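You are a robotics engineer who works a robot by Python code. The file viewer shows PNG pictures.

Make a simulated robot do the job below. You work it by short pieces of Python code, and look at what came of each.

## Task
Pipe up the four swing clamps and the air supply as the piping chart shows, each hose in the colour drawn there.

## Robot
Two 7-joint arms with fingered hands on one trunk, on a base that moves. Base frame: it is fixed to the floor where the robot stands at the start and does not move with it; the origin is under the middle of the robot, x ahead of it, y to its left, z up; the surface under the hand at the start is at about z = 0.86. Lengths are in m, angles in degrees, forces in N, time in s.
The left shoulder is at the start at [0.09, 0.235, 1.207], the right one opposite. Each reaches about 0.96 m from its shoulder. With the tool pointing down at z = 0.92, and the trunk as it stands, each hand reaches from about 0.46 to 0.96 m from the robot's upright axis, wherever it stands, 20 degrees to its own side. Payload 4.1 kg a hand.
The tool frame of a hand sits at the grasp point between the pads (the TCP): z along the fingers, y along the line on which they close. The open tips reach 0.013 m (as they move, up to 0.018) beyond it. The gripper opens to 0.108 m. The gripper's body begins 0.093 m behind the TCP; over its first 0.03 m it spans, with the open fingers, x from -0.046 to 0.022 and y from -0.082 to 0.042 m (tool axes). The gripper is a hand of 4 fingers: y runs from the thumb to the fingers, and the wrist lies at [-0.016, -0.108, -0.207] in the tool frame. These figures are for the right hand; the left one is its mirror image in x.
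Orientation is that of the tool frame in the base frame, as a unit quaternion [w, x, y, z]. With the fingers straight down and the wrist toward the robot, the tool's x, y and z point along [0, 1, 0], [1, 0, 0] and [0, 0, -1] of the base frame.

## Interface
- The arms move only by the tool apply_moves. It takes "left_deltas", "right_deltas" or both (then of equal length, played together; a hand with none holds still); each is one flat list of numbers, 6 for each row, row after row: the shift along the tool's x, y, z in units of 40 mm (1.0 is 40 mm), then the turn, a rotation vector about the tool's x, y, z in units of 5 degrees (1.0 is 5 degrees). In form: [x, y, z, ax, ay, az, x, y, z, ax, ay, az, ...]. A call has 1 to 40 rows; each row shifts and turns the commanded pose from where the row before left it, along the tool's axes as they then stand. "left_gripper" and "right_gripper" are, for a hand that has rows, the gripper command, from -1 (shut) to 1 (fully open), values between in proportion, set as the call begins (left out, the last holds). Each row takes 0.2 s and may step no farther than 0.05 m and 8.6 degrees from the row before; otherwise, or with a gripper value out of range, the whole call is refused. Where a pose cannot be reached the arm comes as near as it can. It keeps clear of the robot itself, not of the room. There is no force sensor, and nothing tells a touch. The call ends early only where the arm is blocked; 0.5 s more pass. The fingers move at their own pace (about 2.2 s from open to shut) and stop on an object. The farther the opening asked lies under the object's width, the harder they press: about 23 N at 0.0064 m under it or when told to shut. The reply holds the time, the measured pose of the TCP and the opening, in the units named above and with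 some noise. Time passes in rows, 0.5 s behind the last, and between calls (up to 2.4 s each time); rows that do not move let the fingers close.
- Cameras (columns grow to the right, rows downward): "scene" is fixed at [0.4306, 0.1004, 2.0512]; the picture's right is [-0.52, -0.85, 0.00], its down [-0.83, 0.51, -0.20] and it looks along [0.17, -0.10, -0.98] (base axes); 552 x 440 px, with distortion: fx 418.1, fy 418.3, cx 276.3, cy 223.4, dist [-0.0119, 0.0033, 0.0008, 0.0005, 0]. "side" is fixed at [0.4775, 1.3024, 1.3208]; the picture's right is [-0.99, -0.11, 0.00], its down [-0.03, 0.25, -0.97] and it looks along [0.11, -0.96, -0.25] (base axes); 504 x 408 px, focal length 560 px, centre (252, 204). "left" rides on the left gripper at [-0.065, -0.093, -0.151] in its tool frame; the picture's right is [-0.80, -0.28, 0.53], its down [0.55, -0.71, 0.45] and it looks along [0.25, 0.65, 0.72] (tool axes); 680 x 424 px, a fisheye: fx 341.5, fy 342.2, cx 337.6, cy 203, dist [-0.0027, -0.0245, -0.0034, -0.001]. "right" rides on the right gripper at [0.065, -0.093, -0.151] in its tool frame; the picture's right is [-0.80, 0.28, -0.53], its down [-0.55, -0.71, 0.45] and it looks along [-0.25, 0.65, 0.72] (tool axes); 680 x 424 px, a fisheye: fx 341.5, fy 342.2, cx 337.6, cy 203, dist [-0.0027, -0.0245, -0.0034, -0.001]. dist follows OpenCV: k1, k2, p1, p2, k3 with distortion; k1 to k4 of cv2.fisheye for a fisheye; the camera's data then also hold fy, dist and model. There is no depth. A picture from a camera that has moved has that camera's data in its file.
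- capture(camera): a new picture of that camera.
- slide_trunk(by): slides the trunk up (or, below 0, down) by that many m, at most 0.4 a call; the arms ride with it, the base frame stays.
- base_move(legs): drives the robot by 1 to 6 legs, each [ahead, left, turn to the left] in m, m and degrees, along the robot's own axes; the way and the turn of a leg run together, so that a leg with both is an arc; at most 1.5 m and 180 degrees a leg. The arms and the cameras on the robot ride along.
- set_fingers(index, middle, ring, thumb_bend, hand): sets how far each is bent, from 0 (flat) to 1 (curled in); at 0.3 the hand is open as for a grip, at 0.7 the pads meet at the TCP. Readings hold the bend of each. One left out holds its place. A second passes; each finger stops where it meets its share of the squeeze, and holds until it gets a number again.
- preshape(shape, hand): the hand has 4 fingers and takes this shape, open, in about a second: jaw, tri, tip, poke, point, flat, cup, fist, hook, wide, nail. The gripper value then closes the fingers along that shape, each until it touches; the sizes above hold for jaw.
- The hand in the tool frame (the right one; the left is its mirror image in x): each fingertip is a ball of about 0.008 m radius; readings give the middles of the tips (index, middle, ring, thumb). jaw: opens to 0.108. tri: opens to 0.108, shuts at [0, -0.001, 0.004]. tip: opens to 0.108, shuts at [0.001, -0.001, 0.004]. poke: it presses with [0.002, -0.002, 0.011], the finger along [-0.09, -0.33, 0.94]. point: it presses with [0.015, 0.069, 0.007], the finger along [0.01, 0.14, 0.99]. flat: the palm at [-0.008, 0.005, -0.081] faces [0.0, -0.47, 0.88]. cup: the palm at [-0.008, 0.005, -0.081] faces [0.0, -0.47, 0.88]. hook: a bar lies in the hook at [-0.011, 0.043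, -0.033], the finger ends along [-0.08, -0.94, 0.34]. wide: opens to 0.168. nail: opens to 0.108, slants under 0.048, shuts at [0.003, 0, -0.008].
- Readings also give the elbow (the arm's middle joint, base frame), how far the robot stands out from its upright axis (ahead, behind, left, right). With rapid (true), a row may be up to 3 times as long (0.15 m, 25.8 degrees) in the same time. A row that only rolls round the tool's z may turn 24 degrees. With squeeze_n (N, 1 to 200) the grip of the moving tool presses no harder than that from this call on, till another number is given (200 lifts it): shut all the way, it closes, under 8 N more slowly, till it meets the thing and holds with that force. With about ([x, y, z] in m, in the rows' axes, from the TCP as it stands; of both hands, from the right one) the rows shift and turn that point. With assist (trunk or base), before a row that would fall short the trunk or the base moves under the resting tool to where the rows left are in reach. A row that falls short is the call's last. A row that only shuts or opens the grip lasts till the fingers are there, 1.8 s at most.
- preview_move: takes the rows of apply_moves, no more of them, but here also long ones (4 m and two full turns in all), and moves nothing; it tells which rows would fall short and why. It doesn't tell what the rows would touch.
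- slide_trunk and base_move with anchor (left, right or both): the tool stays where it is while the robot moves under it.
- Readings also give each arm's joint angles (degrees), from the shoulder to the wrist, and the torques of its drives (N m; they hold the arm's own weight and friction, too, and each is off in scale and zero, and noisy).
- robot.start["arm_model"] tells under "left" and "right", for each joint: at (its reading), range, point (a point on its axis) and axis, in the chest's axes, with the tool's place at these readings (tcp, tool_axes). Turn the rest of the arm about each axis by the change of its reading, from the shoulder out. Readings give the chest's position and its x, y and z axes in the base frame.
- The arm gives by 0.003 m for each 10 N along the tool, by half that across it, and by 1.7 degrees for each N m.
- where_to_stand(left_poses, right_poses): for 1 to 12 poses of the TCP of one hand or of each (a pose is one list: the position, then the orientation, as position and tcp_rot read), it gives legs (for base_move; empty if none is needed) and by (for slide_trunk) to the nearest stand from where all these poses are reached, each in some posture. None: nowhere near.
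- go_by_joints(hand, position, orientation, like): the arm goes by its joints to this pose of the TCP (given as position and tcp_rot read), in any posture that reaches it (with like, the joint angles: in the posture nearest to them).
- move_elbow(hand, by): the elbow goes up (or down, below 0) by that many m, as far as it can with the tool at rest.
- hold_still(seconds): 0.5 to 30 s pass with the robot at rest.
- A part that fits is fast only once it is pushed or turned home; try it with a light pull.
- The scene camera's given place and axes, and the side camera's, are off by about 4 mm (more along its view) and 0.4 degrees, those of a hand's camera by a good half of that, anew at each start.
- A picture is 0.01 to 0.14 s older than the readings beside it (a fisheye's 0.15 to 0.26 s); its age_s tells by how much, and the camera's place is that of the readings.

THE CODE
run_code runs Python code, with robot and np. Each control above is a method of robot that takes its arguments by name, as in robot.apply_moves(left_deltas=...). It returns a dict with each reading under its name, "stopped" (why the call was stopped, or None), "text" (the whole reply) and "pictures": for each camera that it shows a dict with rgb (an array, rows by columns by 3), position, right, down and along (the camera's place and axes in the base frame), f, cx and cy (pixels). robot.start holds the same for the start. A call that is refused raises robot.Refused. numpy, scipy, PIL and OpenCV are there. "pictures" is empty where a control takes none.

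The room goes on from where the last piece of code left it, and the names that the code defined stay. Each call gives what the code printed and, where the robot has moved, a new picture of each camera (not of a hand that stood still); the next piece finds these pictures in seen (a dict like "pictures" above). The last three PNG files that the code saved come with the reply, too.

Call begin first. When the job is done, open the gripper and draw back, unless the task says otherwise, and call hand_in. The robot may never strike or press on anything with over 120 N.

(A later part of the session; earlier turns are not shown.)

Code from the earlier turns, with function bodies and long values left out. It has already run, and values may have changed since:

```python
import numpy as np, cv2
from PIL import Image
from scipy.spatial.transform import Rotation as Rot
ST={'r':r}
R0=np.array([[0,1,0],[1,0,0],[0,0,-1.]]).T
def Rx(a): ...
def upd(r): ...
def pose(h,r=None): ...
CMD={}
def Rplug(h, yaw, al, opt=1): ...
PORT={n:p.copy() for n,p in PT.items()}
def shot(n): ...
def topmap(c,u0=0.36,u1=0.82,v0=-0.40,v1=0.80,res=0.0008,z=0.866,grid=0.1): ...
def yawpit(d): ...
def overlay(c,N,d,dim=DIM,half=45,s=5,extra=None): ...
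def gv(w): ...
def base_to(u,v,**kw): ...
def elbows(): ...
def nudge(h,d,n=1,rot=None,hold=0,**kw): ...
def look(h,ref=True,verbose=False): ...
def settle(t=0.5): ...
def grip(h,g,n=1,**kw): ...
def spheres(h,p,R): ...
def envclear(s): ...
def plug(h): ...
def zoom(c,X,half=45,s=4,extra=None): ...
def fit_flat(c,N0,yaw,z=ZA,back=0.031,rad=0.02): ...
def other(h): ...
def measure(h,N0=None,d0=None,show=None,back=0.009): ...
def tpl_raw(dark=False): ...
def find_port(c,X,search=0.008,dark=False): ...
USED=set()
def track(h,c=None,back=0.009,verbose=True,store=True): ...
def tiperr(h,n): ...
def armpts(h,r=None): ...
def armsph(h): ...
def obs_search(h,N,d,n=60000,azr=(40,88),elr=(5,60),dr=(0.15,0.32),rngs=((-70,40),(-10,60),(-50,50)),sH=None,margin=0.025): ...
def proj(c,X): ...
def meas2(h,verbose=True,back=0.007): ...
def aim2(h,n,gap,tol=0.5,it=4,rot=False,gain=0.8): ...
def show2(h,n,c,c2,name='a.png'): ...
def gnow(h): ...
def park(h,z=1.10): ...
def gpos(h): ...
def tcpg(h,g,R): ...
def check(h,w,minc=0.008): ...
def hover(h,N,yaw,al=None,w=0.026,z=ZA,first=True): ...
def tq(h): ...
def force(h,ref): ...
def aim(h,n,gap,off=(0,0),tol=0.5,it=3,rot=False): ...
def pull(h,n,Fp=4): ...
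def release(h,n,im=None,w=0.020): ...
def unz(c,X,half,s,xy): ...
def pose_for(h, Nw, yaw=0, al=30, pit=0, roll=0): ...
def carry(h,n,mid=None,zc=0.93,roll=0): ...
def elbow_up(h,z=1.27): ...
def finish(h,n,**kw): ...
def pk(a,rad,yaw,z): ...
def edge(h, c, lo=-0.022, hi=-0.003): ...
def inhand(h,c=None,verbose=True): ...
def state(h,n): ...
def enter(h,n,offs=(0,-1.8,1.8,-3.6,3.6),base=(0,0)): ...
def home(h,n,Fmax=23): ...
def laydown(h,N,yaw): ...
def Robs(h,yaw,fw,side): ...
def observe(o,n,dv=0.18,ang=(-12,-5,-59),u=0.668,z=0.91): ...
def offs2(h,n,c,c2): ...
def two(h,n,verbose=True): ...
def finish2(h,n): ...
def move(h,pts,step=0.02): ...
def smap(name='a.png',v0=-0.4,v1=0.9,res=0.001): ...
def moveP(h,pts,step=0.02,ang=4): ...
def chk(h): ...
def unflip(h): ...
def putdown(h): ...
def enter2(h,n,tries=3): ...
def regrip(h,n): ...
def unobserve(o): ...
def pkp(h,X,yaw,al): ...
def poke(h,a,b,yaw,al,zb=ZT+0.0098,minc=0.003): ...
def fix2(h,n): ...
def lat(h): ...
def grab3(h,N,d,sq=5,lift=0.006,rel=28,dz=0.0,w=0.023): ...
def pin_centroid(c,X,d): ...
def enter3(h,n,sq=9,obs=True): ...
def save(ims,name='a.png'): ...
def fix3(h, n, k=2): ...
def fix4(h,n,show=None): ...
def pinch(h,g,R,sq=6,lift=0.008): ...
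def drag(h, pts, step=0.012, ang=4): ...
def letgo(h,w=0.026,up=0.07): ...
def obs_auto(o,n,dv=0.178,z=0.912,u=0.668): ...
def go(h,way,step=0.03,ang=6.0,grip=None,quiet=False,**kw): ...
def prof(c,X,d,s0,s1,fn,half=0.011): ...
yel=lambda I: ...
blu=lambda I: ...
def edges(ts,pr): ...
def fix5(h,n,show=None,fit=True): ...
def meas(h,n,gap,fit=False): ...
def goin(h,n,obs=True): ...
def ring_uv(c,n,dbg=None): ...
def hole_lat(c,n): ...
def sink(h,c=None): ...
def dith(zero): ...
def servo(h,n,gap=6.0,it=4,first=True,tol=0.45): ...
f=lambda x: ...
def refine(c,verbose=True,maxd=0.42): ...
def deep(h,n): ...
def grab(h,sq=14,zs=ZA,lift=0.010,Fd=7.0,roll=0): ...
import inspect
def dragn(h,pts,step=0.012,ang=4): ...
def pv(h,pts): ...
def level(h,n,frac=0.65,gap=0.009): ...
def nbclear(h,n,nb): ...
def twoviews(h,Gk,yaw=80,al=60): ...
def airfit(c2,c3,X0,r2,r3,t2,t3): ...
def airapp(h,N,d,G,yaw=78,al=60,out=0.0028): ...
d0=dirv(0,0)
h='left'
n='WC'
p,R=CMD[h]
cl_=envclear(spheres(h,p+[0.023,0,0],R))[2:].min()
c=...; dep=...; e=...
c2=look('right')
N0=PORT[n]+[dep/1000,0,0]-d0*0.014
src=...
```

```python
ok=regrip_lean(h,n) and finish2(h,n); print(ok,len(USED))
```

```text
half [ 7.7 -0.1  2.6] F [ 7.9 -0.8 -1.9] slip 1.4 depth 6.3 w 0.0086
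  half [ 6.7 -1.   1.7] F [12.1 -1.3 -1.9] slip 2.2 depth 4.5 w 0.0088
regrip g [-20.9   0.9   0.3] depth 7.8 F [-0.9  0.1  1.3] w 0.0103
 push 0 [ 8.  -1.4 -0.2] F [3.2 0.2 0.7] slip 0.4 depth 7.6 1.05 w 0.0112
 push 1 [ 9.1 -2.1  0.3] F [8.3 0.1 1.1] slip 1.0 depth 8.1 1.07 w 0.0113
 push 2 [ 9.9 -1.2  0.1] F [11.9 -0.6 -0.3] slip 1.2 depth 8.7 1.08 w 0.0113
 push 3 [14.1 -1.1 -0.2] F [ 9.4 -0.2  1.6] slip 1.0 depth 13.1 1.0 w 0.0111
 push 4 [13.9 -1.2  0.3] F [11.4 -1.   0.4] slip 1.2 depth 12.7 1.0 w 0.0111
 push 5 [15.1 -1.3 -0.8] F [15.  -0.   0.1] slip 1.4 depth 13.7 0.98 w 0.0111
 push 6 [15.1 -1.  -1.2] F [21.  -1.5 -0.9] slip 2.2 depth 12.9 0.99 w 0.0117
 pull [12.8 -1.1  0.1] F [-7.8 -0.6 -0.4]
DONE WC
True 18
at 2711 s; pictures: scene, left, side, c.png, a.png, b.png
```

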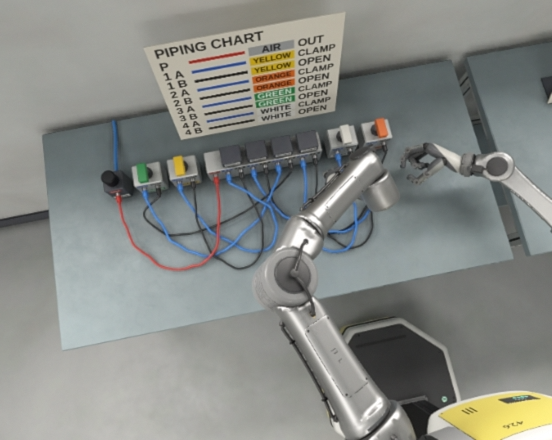

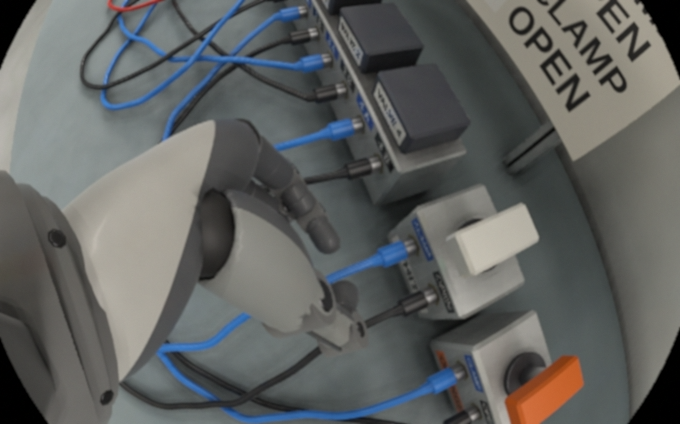

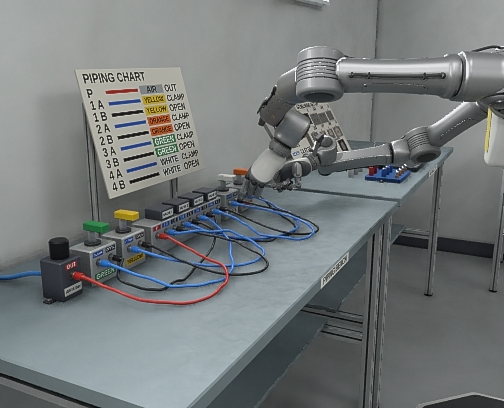

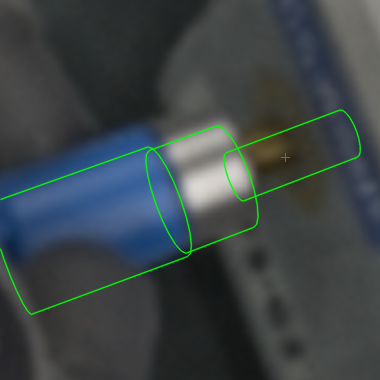

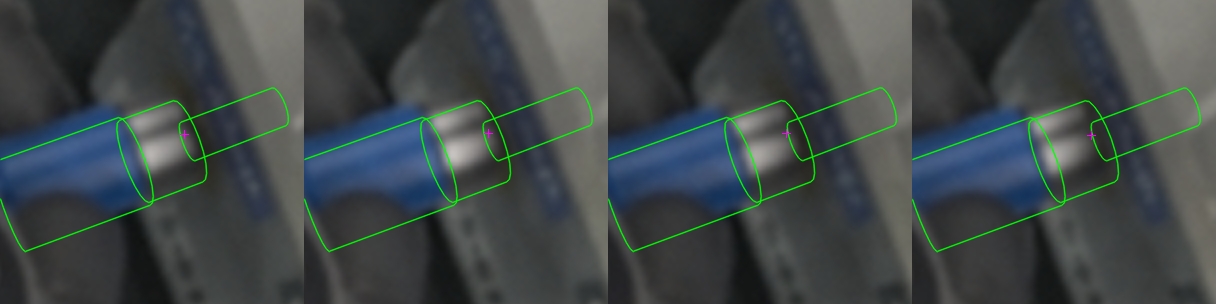

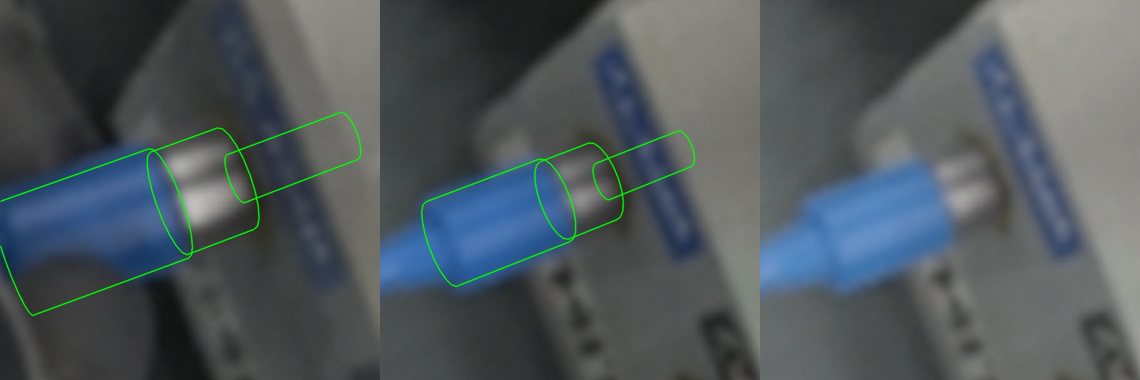

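```python
unobserve('right'); park('left'); unflip('right'); unflip('left'); elbow_up('right'); elbow_up('left')
look('left',False); p,R=CMD['left']; go('left',[(p+[-0.05,0.12,0.03],R)],step=0.04,quiet=True)
base_to(-0.06,0.02)
h='right'; look(h,False); Rv=Rx(25)@Rplug(h,0,28); w=[(np.array([0.62,-0.2,1.05]),Rot.from_matrix([Rv,R0]).mean().as_matrix()),(np.array([0.69,-0.135,0.985]),Rv)]
print(check(h,w),envclear(spheres(h,*w[1])).min())
go(h,w,step=0.035,quiet=True); settle(); print(ST['r'][h+'_joint angles'],elbows())
CK={}
def ck(names):
    c=look(h,False)
    for n_ in names:
        im=zoom(c,PORT[n_]+[-0.008,0,0],30,4); cv2.putText(im,n_,(4,18),0,0.6,(255,255,0),1); CK[n_]=im
    return c
c=ck(['OO','OC']); save([CK['OO'],CK['OC']])
```

```text
parked right [ 0.523 -0.456  1.095] [ 0.211 -0.737  1.323] [64.4, 85.7, -54.8, 118.4, -110.7, 67.4, -125.7]
parked left [0.521 0.144 1.1  ] [0.207 0.396 1.432] [107.8, 86.0, -108.3, 118.2, -107.7, 50.6, -117.4]
base [-0.065  0.022  0.7  ]
True 0.06798987731656937
[64.2, 40.3, -51.4, 79.7, -134.1, 92.8, -31.4] {'left': array([0.049, 0.621, 1.401]), 'right': array([ 0.363, -0.371,  1.179])}
at 2728 s; pictures: scene, right, left, side, a.png
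```

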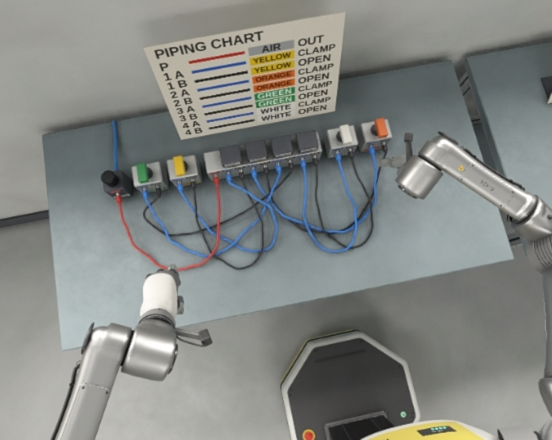

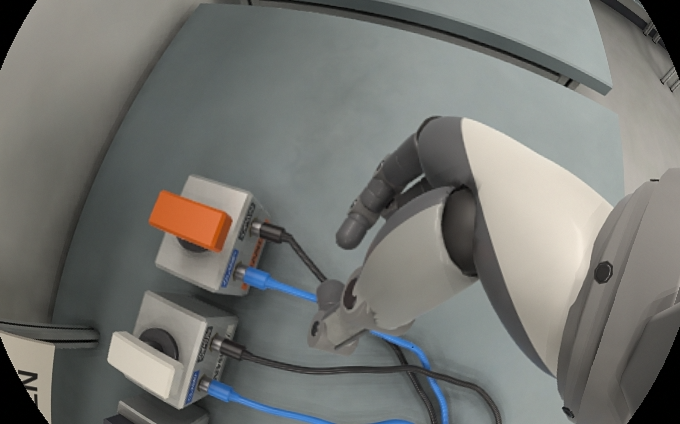

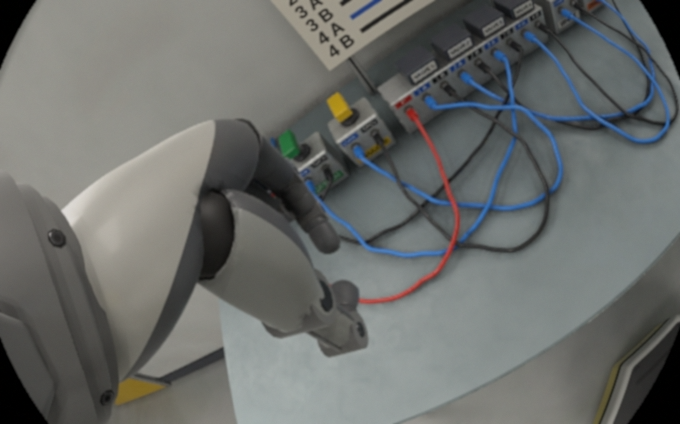

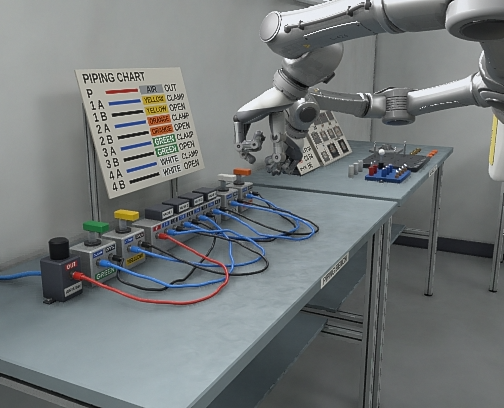

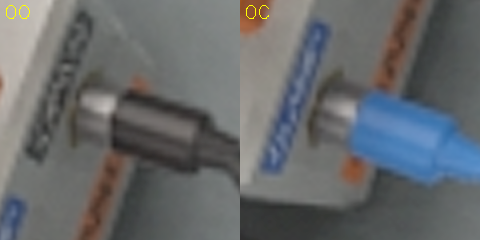

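```python
look('left',False); p,R=CMD['left']; go('left',[(p+[0.0,-0.10,0.0],R)],step=0.04,quiet=True)
for v,names in [(0.125,['WO','WC']),(0.245,['4B','4A','3B']),(0.355,['3A','2B','2A']),(0.465,['1B','1A','P']),(0.585,['YO','YC'])]:
    base_to(-0.06,v); ck(names)
look(h,False); p,R=CMD[h]
for dv,names in [(0.10,['GO','GC']),(0.18,['AIR'])]:
    w=[(p+[0,dv,0],R)]
    if check(h,w): go(h,w,step=0.03,quiet=True); settle()
    ck(names)
order=['AIR','GC','GO','YC','YO','P','1A','1B','2A','2B','3A','3B','4A','4B','WC','WO','OC','OO']
Image.fromarray(np.vstack([np.hstack([CK[k] for k in order[i:i+6]]) for i in (0,6,12)])).save('a.png')
```

```text
base [-0.058  0.119 -0.1  ]
base [-0.062  0.249 -0.2  ]
base [-0.052  0.358 -0.5  ]
base [-0.061  0.466 -0.3  ]
base [-0.062  0.586 -0.8  ]
at 2744 s; pictures: scene, right, left, side, a.png
```

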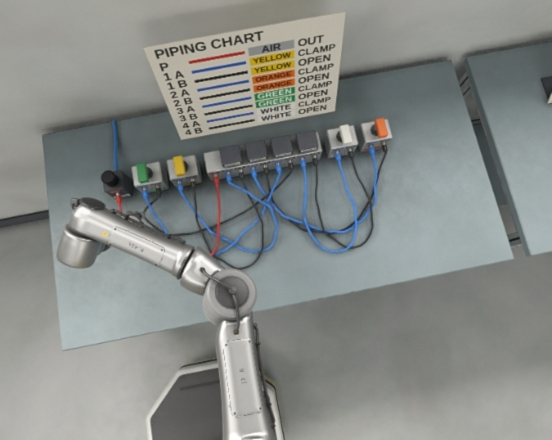

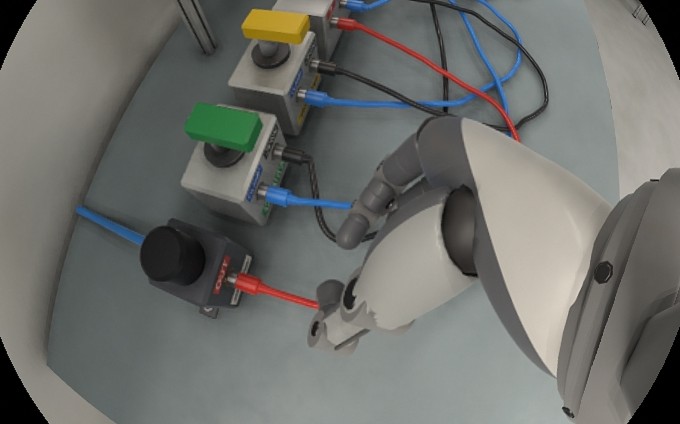

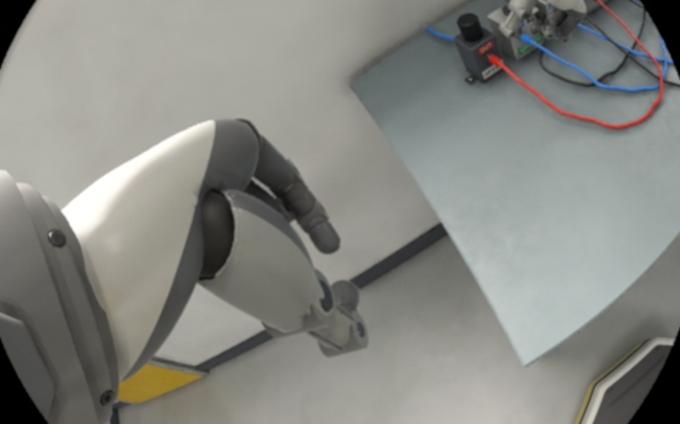

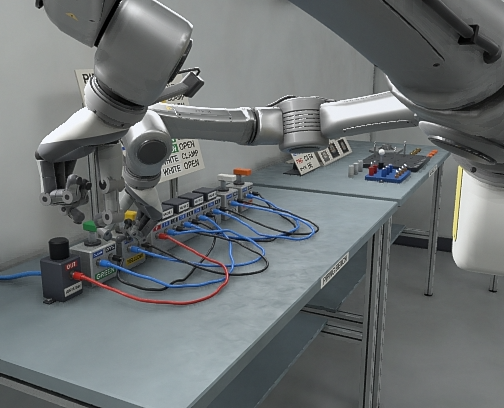

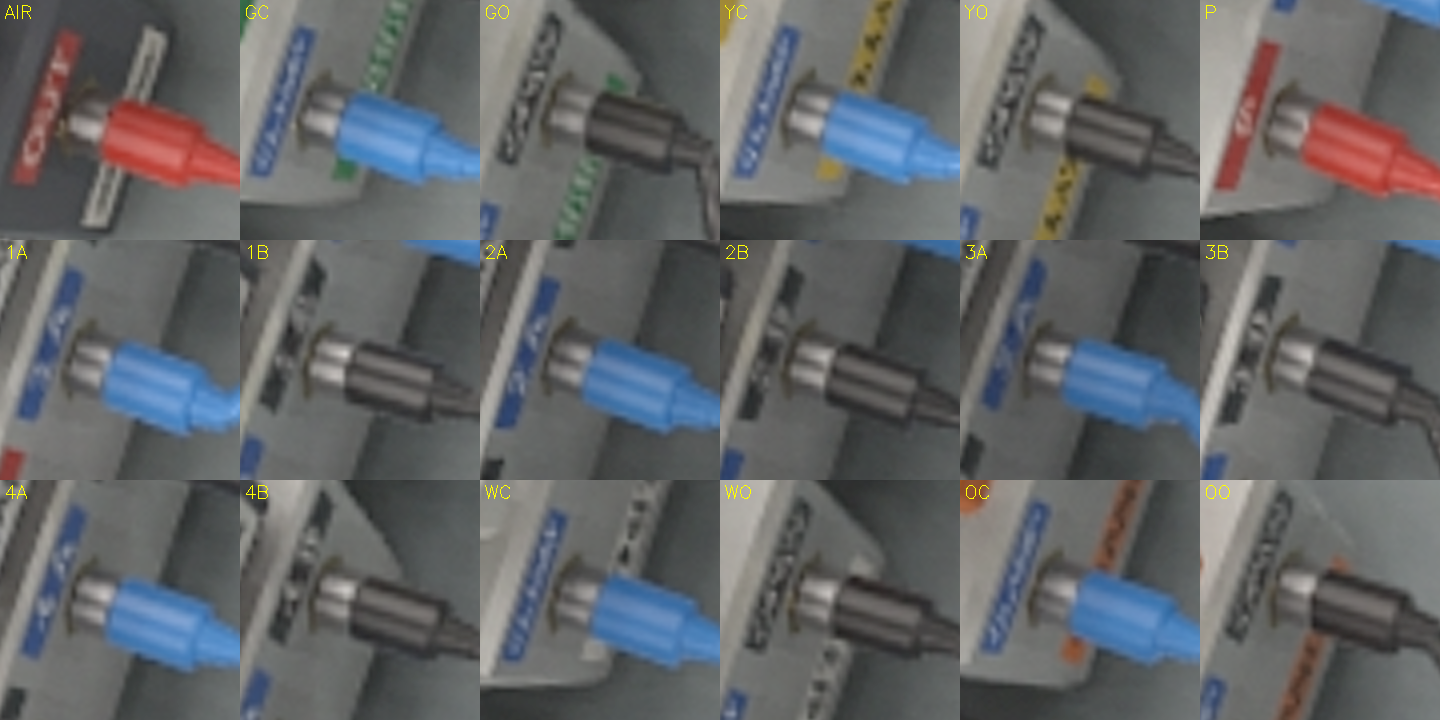

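```python
look(h,False); p,R=CMD[h]; go(h,[(p+[-0.07,-0.1,0.06],R)],step=0.035,quiet=True); park('right')
base_to(-0.30,0.25)
for hh in ('left','right'):
    upd(robot.preshape(shape='jaw',hand=hh)); look(hh,False); grip(hh,1,4)
upd(robot.hold_still(seconds=3)); print(ST['r']['left_grip_width'],ST['r']['right_grip_width'],pose('left')[0],pose('right')[0])
cs=shot('scene'); cd=shot('side')
Image.fromarray(topmap(cs,u0=0.42,u1=0.88,v0=-0.25,v1=0.70,res=0.0007,z=0.885)).save('a.png')
s0=robot.start['pictures']
Image.fromarray(np.vstack([np.hstack([s0['scene']['rgb'],cs['rgb']]),np.pad(np.hstack([s0['side']['rgb'],cd['rgb']]),((0,0),(0,96),(0,0)))])).save('b.png')
Image.fromarray(cv2.resize(cs['rgb'][0:290,80:420],None,fx=3.5,fy=3.5,interpolation=cv2.INTER_CUBIC)).save('c.png')
```

```text
parked right [0.497 0.286 1.102] [0.185 0.007 1.351] [73.0, 86.1, -64.9, 118.4, -109.8, 64.6, -123.9]
base [-0.289  0.243  0.4  ]
0.1066 0.1062 [0.2189 0.5628 1.1288] [ 0.2706 -0.0504  1.1009]
at 2759 s; pictures: scene, right, left, side, a.png, b.png, c.png
```

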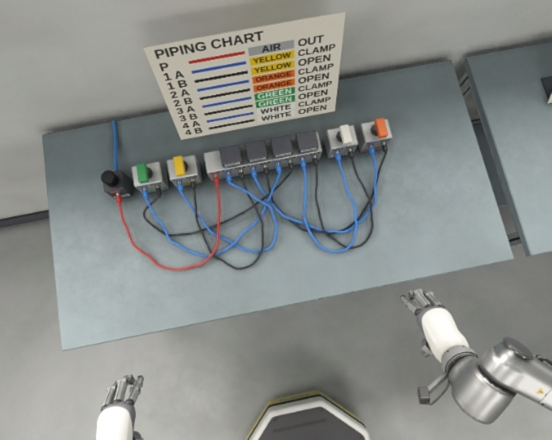

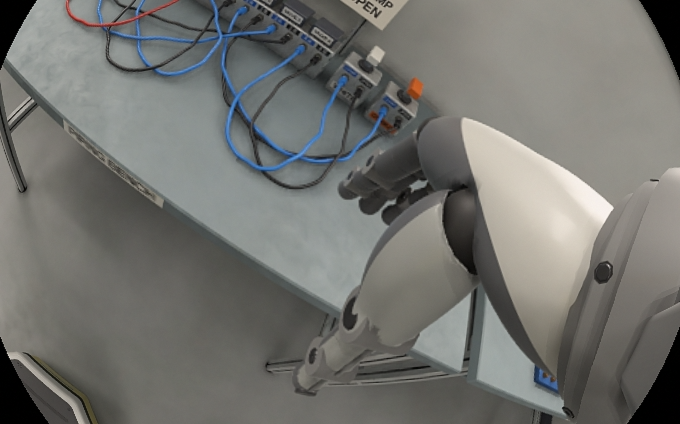

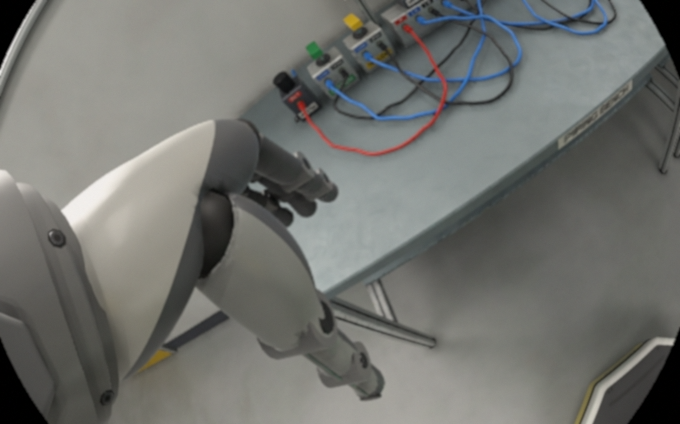

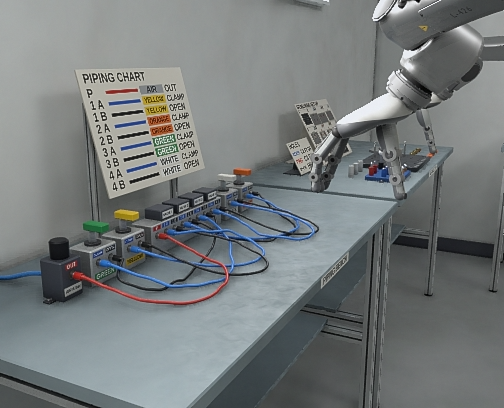

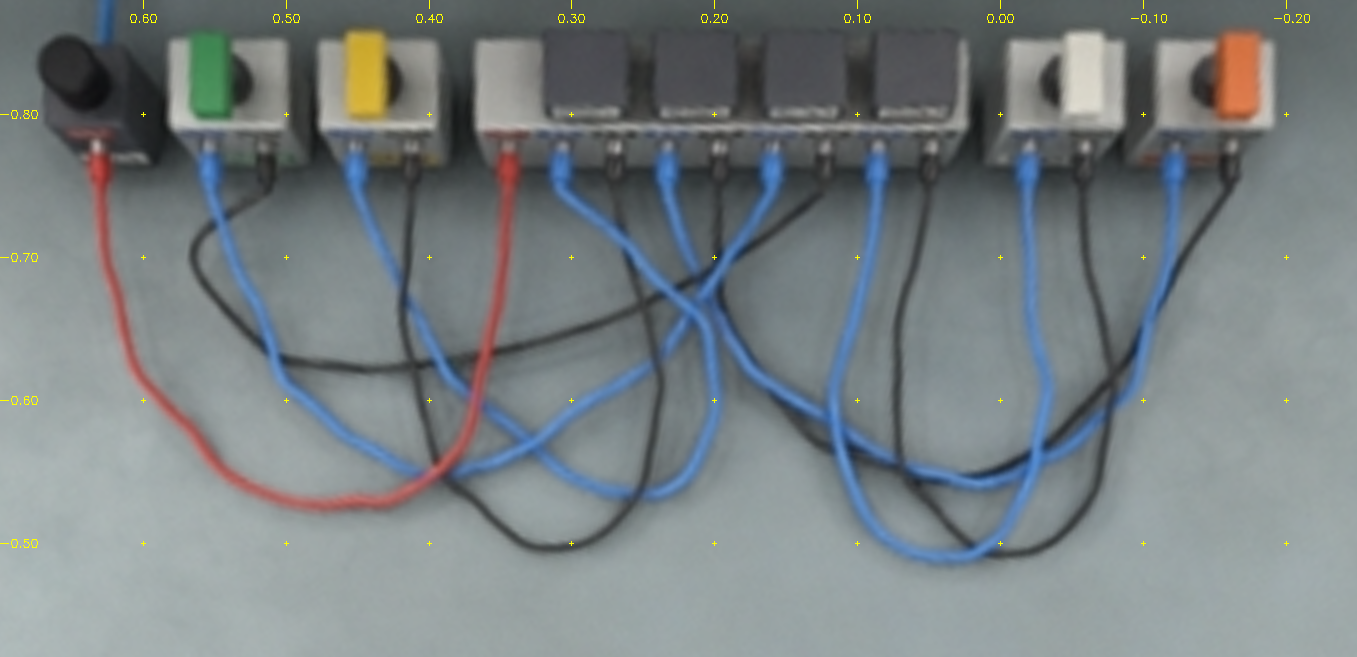

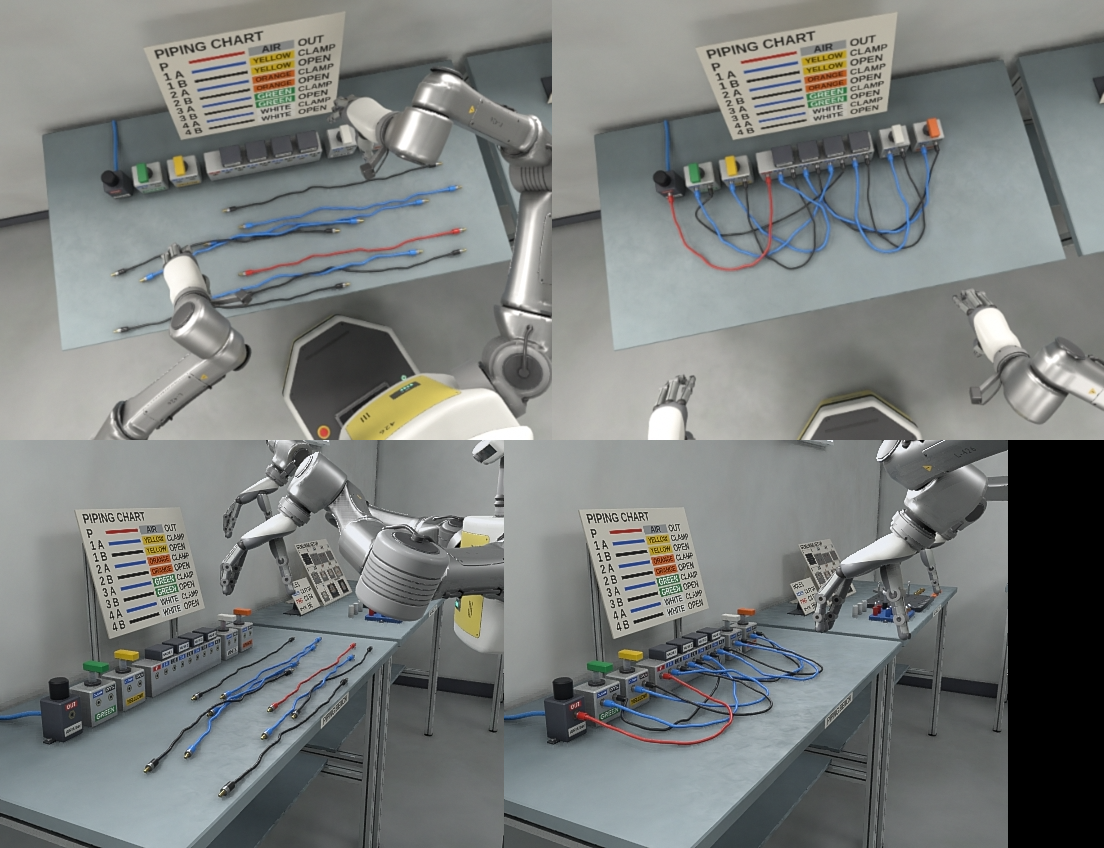

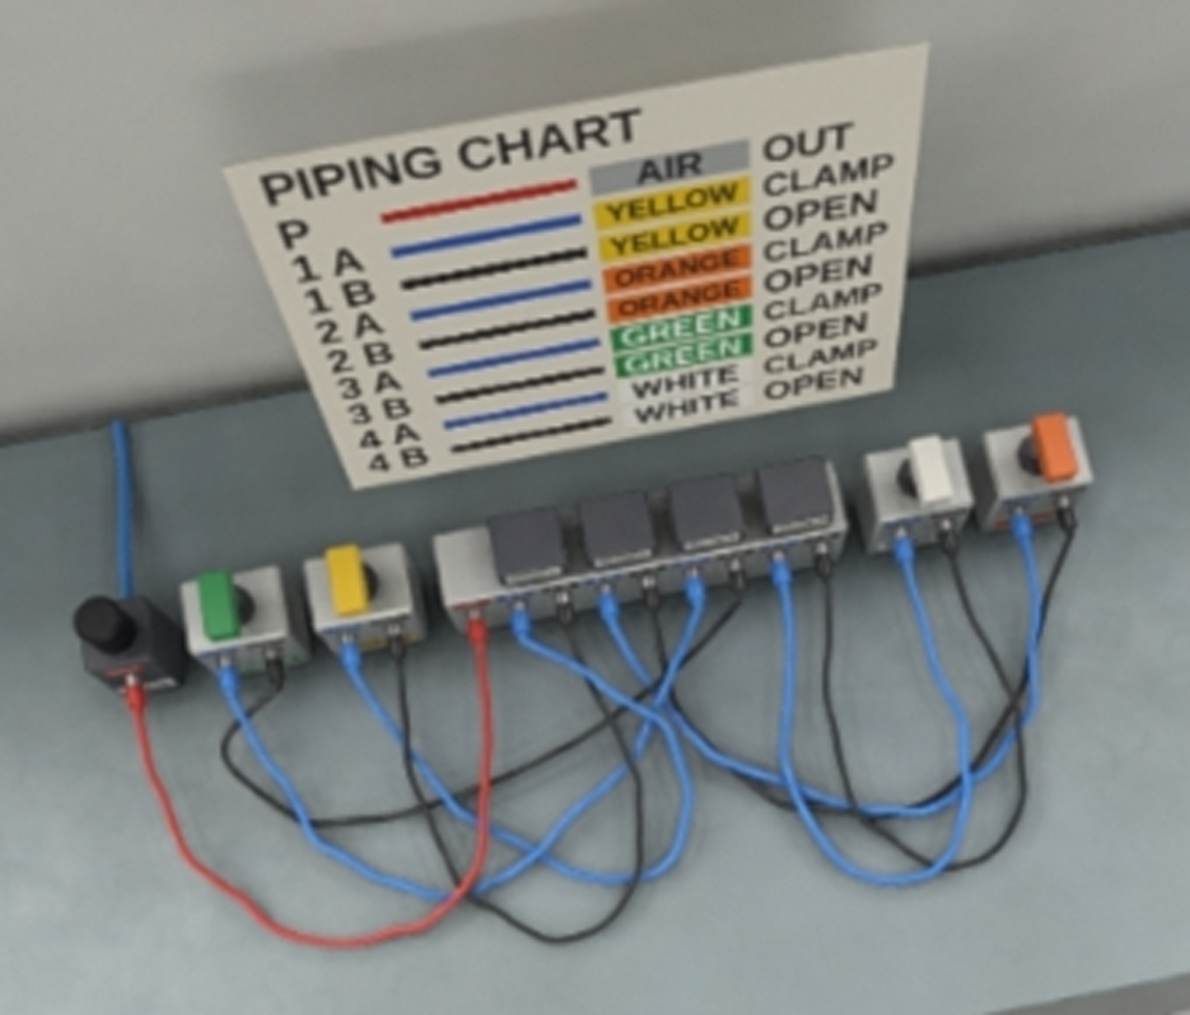

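Request:
hand_in()

```text
Handed in.
```

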